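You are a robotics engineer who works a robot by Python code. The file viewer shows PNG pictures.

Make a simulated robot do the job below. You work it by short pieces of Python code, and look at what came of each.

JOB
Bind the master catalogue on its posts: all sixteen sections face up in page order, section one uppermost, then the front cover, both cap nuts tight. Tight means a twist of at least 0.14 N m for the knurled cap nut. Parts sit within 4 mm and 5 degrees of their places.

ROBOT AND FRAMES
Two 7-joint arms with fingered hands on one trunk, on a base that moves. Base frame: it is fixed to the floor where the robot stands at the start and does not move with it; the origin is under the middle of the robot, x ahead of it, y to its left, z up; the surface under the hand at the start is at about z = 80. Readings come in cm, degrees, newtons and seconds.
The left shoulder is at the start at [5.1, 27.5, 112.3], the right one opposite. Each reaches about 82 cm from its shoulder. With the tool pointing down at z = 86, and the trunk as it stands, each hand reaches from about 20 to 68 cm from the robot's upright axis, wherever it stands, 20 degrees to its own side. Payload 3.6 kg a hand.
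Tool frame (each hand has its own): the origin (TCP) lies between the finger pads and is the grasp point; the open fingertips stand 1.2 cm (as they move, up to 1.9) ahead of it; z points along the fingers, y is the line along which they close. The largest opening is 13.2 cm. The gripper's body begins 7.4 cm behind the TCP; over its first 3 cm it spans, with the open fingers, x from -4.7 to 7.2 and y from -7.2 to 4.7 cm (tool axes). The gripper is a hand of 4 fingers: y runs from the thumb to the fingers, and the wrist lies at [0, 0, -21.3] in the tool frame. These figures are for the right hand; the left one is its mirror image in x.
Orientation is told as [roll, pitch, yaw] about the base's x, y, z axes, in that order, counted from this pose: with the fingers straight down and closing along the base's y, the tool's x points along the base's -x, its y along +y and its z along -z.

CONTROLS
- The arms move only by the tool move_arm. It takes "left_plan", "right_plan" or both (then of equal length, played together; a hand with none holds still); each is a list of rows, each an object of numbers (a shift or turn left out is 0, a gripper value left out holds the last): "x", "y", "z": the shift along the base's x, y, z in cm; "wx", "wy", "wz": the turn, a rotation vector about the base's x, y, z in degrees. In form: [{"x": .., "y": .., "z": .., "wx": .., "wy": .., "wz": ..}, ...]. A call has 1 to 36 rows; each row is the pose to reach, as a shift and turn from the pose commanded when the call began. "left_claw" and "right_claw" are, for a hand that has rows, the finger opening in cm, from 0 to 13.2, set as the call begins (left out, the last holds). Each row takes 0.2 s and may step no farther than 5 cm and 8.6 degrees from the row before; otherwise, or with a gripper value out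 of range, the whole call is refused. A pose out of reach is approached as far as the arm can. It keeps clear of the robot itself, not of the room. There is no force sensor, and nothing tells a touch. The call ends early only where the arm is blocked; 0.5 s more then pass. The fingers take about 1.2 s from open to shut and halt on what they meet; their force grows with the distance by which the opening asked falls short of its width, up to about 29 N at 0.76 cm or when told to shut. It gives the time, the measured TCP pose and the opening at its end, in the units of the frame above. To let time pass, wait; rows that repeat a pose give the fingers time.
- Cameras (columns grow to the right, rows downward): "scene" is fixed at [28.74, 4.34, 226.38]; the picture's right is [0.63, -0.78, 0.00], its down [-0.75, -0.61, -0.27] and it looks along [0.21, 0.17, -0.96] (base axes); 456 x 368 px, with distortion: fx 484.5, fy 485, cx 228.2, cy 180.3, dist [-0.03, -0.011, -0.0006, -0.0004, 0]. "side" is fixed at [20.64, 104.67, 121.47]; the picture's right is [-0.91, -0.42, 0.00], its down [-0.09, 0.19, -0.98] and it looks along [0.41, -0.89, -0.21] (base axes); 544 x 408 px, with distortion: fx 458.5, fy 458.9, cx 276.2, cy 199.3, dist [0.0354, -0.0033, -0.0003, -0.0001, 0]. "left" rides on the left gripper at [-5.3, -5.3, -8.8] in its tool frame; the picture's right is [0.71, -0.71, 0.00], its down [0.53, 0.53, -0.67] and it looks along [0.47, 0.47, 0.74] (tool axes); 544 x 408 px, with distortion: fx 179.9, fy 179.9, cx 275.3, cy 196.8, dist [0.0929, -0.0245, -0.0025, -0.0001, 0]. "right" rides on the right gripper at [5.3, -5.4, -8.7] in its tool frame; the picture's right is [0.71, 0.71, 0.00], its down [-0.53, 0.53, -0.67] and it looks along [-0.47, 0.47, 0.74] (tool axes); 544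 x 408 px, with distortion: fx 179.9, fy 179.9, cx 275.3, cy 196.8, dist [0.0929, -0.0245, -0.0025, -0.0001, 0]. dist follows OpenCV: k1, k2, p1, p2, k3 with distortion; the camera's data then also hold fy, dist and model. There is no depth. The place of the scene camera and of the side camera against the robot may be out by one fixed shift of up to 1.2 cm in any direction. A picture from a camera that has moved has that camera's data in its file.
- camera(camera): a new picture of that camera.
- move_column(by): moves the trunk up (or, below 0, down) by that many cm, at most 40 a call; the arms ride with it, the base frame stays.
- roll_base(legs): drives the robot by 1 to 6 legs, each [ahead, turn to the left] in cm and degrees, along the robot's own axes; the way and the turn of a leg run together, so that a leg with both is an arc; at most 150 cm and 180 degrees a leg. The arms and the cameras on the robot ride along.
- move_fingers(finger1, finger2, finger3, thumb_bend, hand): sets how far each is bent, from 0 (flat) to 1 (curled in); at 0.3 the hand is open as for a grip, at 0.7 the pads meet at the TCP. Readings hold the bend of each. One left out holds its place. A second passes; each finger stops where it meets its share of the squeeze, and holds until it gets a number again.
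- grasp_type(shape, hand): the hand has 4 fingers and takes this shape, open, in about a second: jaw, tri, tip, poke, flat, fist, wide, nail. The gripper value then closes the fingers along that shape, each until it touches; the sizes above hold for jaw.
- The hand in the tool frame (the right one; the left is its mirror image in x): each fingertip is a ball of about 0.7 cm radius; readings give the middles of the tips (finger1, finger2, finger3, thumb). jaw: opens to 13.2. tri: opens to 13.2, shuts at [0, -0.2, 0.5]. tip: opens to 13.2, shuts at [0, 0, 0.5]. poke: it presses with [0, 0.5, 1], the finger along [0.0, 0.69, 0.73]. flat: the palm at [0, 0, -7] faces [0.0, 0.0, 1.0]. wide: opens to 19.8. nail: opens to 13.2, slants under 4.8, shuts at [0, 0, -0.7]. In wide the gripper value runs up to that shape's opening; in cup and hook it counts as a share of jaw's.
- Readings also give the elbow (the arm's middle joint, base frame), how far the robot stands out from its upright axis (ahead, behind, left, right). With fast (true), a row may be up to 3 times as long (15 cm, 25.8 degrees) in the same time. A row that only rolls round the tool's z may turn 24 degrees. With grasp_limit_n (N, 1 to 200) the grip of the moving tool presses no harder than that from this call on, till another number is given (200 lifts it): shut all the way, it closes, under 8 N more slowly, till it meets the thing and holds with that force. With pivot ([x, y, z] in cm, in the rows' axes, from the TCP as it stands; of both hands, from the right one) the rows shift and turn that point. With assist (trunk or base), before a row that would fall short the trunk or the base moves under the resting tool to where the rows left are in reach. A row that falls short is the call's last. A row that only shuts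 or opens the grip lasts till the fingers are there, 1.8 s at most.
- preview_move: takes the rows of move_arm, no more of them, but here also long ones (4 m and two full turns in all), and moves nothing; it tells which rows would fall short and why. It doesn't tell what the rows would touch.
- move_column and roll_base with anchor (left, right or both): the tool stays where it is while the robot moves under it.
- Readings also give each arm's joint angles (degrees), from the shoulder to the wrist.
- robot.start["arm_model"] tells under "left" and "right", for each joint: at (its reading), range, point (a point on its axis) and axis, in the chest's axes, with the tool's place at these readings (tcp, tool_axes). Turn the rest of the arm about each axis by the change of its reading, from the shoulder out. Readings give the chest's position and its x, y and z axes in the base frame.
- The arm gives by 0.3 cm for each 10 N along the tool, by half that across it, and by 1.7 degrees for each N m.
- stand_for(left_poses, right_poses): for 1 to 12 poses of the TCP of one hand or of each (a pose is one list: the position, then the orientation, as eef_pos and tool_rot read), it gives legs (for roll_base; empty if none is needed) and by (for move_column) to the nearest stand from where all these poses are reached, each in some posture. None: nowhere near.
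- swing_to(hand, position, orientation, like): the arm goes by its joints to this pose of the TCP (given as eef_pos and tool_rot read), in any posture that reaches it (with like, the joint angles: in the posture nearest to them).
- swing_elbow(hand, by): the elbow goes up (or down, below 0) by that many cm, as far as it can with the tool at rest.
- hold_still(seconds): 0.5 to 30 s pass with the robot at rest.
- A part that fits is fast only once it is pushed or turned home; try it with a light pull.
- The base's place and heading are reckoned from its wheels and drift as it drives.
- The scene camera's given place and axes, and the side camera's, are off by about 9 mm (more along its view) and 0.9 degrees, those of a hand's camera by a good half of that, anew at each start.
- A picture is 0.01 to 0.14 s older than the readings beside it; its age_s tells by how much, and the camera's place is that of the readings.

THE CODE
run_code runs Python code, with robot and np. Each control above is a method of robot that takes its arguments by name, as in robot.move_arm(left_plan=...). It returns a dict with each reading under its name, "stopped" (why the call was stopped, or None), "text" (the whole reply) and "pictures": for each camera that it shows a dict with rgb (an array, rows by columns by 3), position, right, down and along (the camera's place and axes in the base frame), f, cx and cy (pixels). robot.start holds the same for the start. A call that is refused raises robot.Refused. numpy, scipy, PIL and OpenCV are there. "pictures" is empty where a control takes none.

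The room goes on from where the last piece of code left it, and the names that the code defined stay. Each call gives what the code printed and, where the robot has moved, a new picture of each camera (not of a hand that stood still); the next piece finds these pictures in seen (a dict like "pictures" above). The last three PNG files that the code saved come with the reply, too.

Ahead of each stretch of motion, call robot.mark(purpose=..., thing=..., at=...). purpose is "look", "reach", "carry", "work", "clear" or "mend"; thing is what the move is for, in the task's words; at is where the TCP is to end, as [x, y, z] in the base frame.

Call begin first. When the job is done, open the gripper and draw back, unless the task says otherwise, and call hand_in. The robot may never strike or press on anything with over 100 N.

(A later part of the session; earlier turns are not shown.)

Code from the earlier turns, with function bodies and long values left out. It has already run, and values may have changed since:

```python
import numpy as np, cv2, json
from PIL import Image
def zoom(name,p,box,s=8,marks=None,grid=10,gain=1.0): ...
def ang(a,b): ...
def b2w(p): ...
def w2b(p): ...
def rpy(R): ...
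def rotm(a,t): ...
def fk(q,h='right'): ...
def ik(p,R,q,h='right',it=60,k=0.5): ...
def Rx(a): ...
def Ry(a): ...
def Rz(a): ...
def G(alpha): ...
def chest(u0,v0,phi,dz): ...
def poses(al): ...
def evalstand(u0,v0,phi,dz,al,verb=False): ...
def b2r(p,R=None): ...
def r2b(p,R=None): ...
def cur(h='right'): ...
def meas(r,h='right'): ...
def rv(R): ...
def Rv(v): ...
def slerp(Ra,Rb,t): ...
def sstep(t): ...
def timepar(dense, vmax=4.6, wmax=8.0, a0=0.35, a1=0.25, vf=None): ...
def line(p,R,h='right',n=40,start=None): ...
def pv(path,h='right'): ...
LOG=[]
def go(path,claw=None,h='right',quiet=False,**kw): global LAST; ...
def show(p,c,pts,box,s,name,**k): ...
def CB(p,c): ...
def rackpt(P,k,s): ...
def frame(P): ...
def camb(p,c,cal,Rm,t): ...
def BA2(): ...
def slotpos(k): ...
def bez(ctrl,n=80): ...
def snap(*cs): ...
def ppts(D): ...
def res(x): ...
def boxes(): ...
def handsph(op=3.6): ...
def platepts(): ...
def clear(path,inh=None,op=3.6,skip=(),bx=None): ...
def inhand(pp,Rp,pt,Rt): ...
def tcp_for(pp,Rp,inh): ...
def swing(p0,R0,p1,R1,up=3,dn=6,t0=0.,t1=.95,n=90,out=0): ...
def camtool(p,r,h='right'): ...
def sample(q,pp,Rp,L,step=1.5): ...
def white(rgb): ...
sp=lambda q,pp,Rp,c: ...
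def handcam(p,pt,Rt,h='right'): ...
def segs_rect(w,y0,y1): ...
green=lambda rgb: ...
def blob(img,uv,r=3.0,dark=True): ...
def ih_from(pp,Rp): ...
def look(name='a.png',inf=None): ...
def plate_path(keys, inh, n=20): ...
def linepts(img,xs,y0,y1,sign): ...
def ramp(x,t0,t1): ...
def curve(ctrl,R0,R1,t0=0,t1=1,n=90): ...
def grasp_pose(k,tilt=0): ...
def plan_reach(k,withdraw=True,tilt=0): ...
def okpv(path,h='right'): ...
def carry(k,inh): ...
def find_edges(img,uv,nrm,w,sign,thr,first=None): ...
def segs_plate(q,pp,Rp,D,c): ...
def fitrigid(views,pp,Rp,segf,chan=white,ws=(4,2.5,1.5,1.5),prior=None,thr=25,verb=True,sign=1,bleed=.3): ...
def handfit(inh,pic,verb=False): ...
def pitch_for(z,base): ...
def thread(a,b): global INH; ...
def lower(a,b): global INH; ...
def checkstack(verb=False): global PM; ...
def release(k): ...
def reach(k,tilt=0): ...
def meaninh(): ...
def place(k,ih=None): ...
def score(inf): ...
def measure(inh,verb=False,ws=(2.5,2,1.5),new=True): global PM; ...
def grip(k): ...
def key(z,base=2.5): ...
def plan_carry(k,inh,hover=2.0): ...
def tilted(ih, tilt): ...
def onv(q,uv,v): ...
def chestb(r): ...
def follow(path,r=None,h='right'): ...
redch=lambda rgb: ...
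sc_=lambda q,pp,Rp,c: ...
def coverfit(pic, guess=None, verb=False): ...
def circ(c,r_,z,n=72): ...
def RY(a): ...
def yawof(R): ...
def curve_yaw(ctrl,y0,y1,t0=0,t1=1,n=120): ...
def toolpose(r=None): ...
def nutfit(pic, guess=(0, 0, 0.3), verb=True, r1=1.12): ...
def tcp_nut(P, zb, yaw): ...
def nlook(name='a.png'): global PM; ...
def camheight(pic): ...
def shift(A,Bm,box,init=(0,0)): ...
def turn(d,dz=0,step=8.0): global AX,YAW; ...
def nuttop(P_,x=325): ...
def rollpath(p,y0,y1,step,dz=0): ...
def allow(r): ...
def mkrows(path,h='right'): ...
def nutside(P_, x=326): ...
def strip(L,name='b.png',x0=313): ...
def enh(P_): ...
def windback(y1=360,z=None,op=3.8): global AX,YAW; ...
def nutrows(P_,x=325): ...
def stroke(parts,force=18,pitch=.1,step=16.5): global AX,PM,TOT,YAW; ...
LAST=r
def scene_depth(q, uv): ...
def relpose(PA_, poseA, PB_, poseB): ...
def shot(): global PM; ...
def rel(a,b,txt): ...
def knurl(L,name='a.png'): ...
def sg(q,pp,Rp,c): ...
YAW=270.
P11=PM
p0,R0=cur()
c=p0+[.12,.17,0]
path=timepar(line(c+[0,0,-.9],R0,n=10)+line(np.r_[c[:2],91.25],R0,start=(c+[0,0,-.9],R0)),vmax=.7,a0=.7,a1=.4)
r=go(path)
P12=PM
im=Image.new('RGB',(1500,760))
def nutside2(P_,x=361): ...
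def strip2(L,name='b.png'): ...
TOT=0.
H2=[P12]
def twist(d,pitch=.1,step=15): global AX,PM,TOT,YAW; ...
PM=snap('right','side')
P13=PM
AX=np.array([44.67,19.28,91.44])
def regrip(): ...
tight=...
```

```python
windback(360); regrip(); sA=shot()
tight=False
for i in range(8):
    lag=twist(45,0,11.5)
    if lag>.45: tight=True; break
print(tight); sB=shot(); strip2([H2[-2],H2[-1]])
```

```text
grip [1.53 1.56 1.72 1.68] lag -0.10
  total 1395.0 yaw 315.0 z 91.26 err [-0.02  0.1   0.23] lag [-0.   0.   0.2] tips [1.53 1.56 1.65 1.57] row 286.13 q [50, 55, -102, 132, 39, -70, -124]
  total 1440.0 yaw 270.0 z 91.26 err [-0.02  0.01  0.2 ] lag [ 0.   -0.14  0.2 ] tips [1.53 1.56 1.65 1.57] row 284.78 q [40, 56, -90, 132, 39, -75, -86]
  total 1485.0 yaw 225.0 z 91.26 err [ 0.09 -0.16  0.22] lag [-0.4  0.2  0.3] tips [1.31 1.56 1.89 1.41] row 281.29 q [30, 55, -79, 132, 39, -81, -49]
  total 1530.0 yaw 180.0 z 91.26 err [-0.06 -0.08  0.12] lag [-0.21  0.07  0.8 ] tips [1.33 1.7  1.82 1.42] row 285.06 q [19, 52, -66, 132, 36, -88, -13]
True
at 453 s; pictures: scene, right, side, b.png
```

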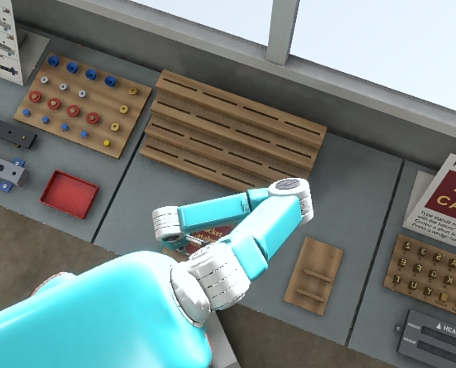

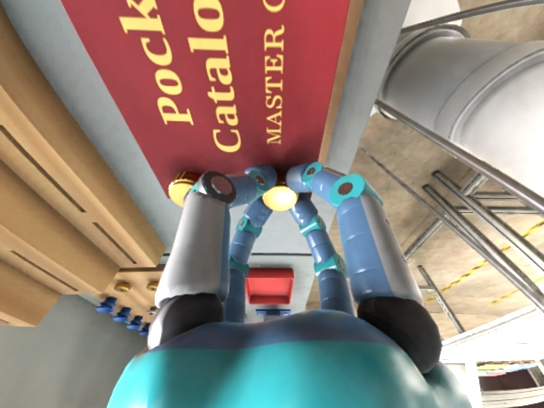

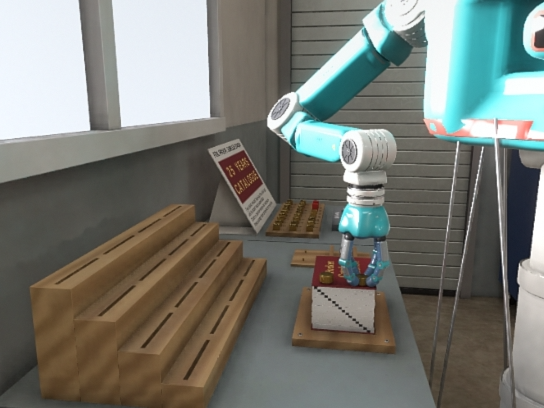

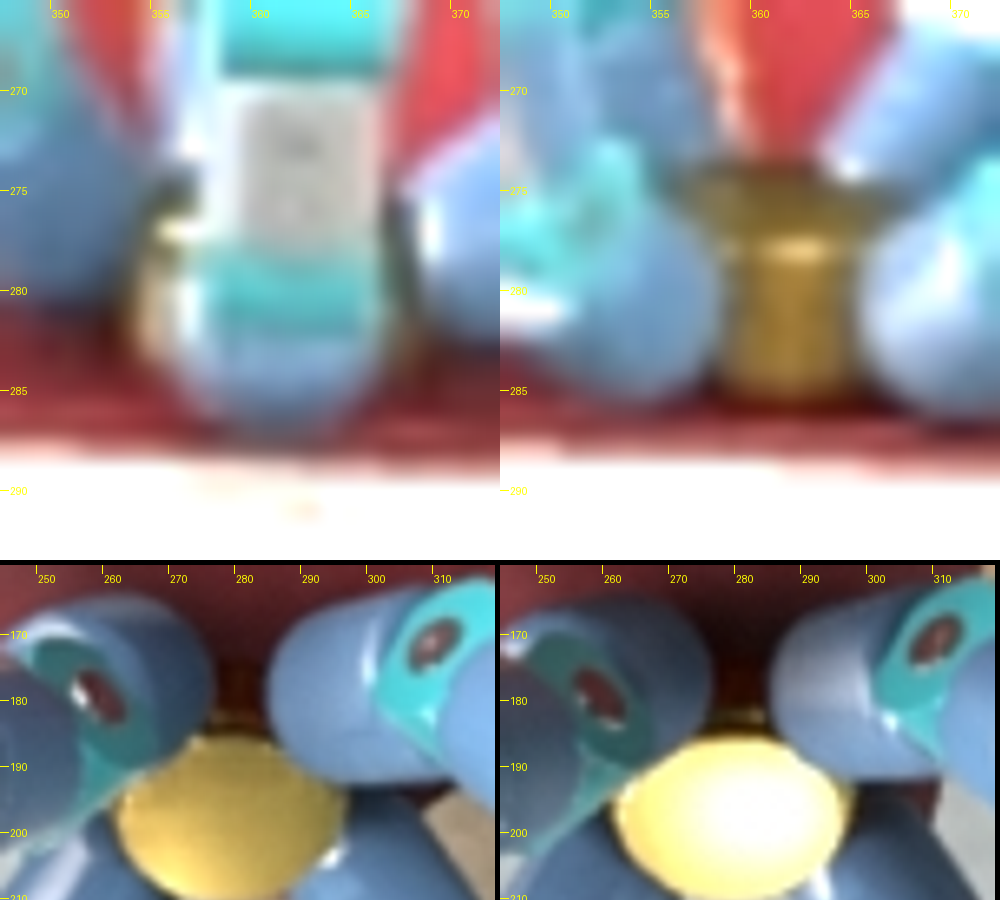

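```python
robot.mark(purpose="clear",thing="second cap nut",at=list(b2r(AX+[0,0,3]).round(1)))
r=go([cur()],claw=4.2); sC=shot(); x=rel(sB,sC,'release'); print('torque held about %.2f N m'%(-x[5]/1.7))
im=Image.new('RGB',(1500,760));im.paste(zoom(None,PM['right'],(150,140,330,230),4,gain=1.3),(0,0));im.paste(zoom(None,PM['side'],(308,262,380,296),10.5,gain=1.8,grid=5),(735,0));im.paste(zoom(None,PM['side'],(288,280,400,350),5,gain=1.4),(735,370));im.save('a.png')
print(nutside(PM),nutside2(PM))
```

```text
t 454.1 n 1 at [44.58 19.4  91.37] err [-0.09  0.12  0.11] [-0.4  0.1  0.1] w 4.31 q [18.7, 51.6, -66.1, 131.3, 36.1, -87.7, -12.2]
  release: shift [ 0.13  0.14 -0.02] turn [ 0.06 -0.08 -0.64] 259
torque held about 0.38 N m
282.77 284.84
at 454 s; pictures: scene, right, side, a.png
```

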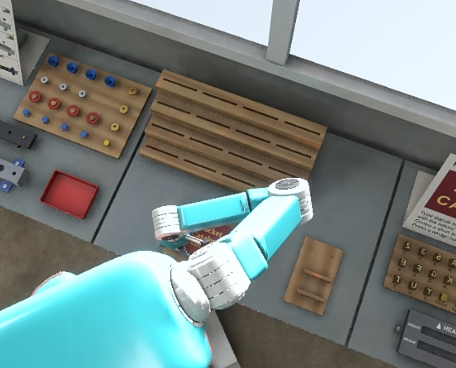

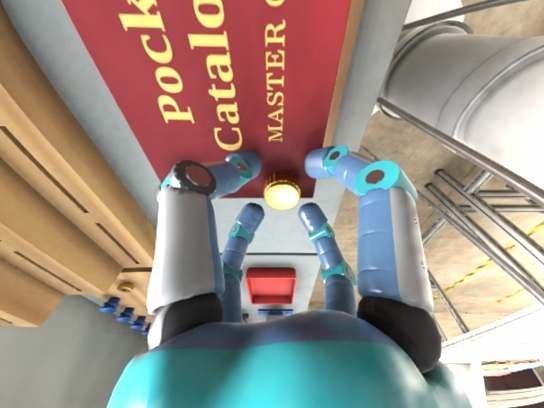

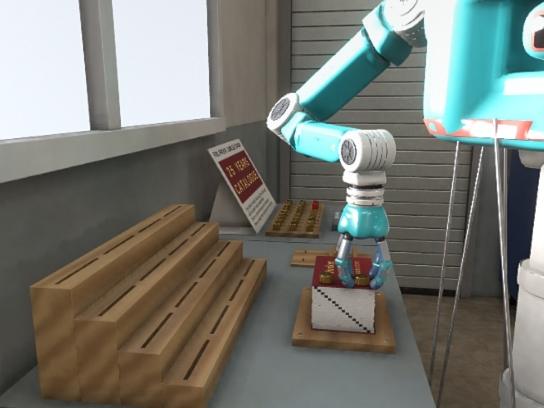

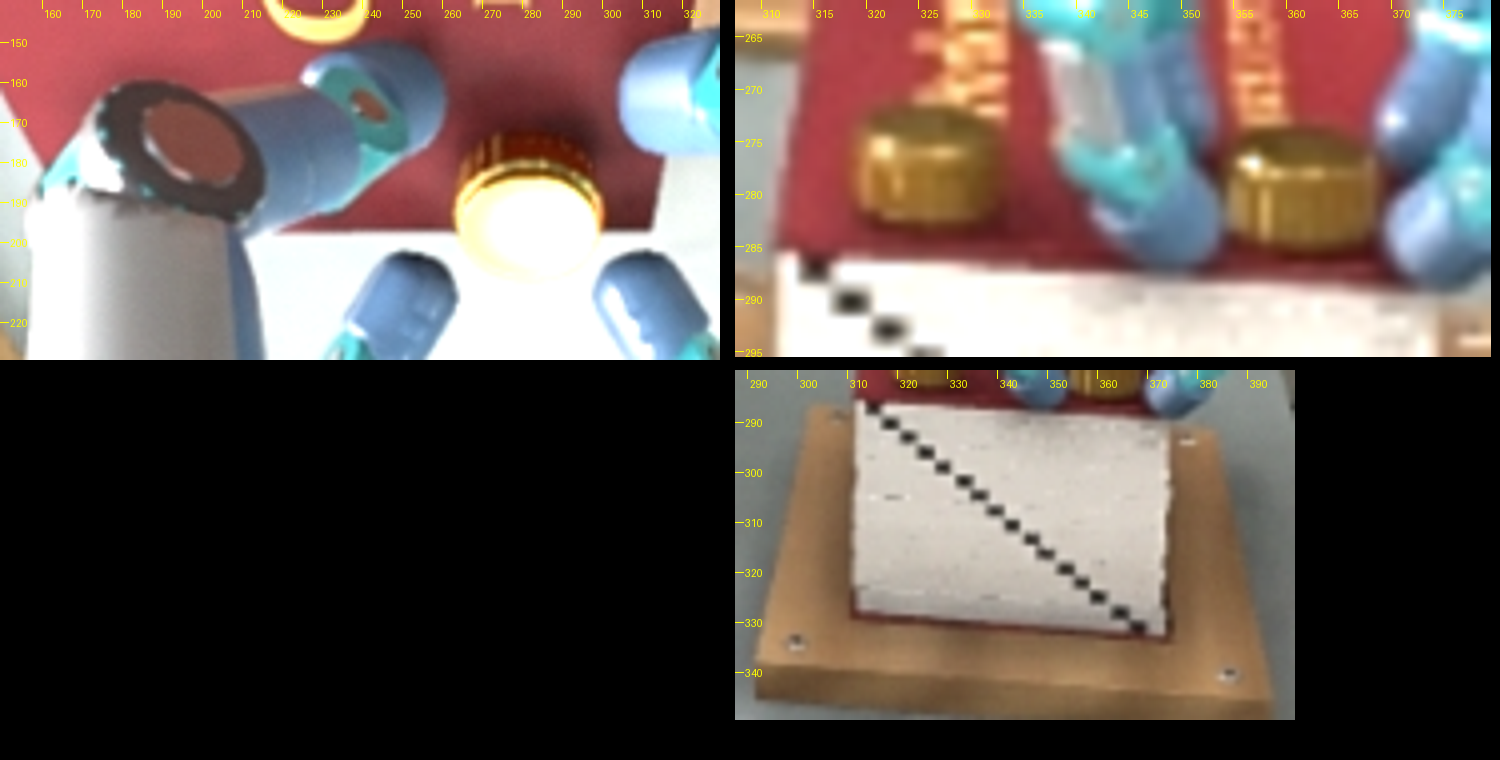

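```python
print(cur())
```

```text
(array([44.67, 19.28, 91.26]), array([[-0.707, -0.707, -0.   ],
       [-0.707,  0.707, -0.   ],
       [ 0.   , -0.   , -1.   ]]))
at 454 s; pictures: none, as the robot has not moved
```

```python
p0,R0=cur()
end=np.array([60,-8,104.])
robot.mark(purpose='clear',thing='bound catalogue',at=list(b2r(end).round(1)))
lift=[(p0+[0,0,1.0],R0),(p0+[0.1,0,2.6],R0)]
p1=lift[-1][0]
dense=curve_yaw([p1,p1+[1.5,0,1.0],[53,17,95.5],[60,5,99],end],180,155,0.15,1)
path=timepar(dense,a0=0.45)
sh=np.array([36,3.9,138.9])
print(len(path),[round(float(np.linalg.norm(p+[0,0,21.3]-sh)),1) for p,R in lift+path])
print([p.round(1).tolist() for p,R in path])
okpv(lift+path)
go(lift)
go(path,claw=13.2)
```

```text
10 [30.9, 29.6, 29.4, 29.0, 28.6, 28.3, 28.2, 28.4, 28.9, 29.4, 29.8, 30.0]
[[46.6, 18.8, 94.5], [49.8, 16.6, 95.5], [52.7, 13.5, 96.5], [55.1, 10.0, 97.7], [57.0, 6.2, 98.9], [58.4, 2.3, 100.3], [59.4, -1.8, 101.7], [59.9, -4.9, 102.8], [60.0, -7.0, 103.6], [60.0, -8.0, 104.0]]
t 454.9 n 2 at [44.78 19.48 94.08] err [0.01 0.2  0.22] [-0.3  0.1  0.1] w 4.31 q [20.3, 52.7, -64.2, 135.6, 39.2, -91.3, -10.5]
t 458.0 n 10 at [ 60.04  -7.68 104.23] err [0.04 0.32 0.23] [0.  0.2 0.3] w 13.08 q [-7.5, 129.3, -61.5, 134.6, 76.0, -15.3, -32.9]
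at 458 s; pictures: scene, right, side
```

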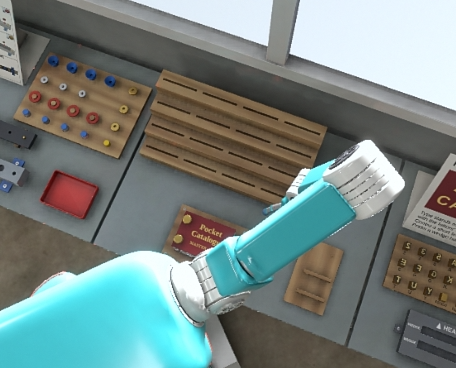

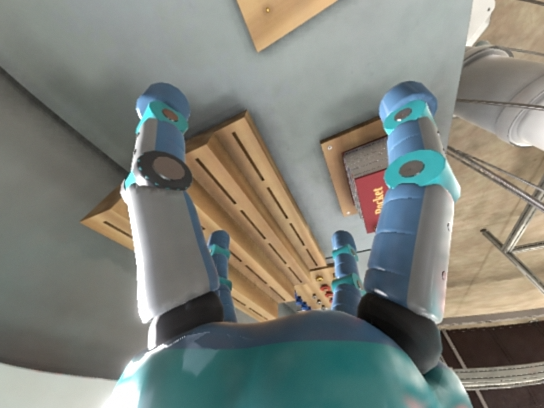

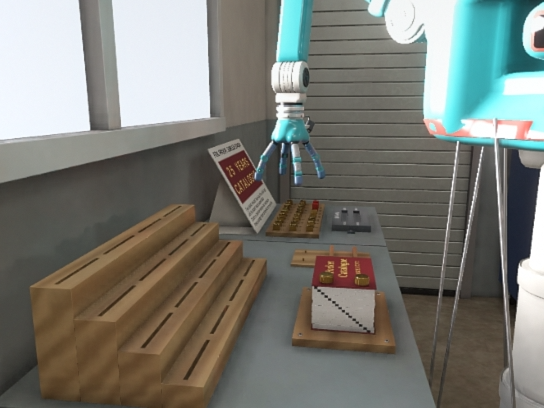

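```python
from PIL import Image
s=seen['side']['rgb']; c=seen['scene']['rgb']
Image.fromarray(s[240:360,280:410]).resize((1040,960),Image.LANCZOS).save('final_side.png')
Image.fromarray(c[190:290,150:270]).resize((960,800),Image.LANCZOS).save('final_scene.png')
```

```text
at 458 s; pictures: final_side.png, final_scene.png
```

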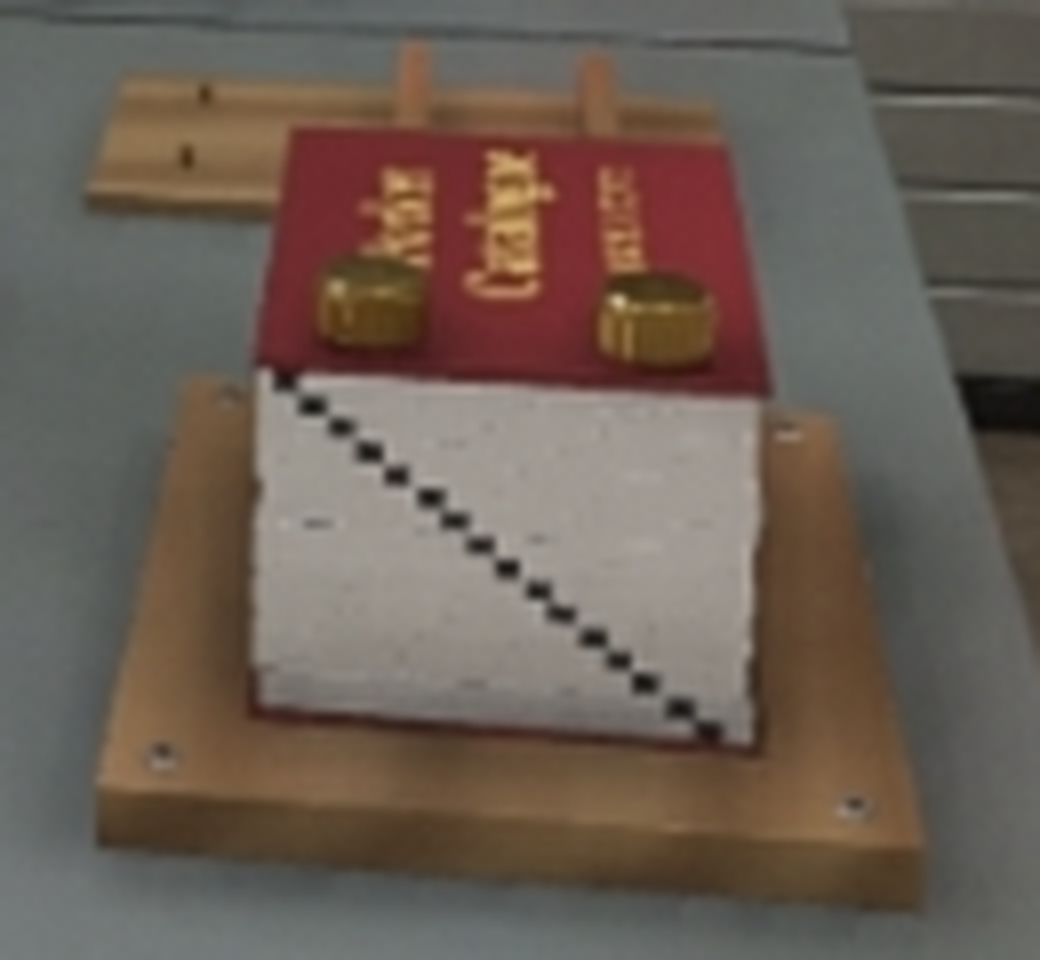

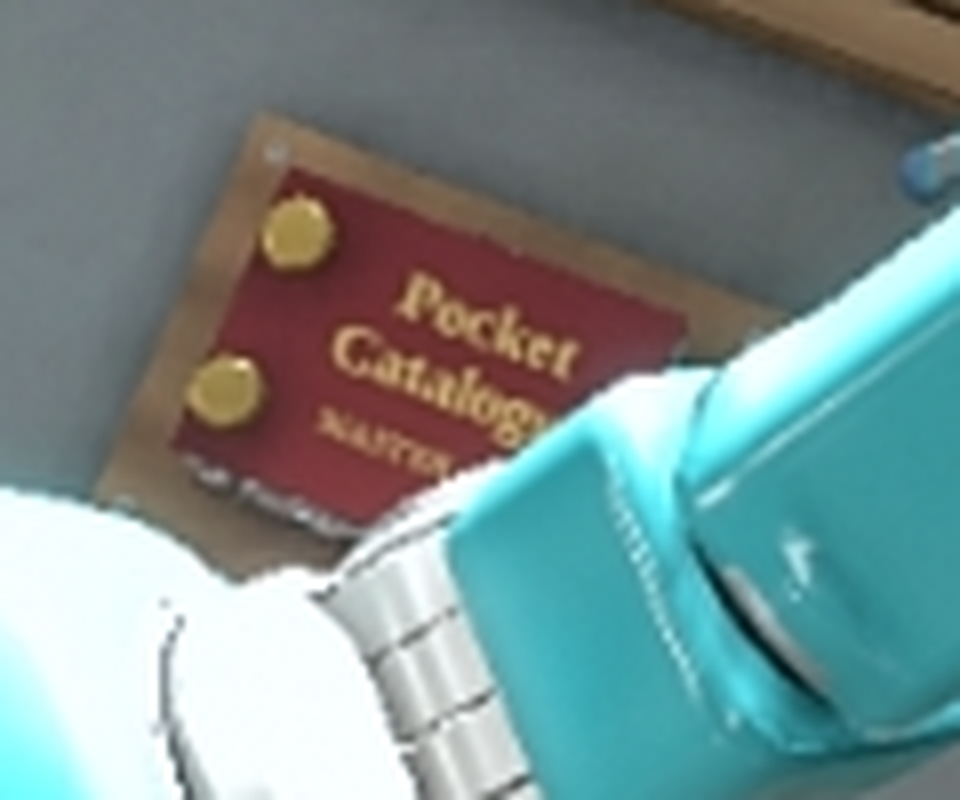

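Request:
hand_in()

```text
Handed in.
```

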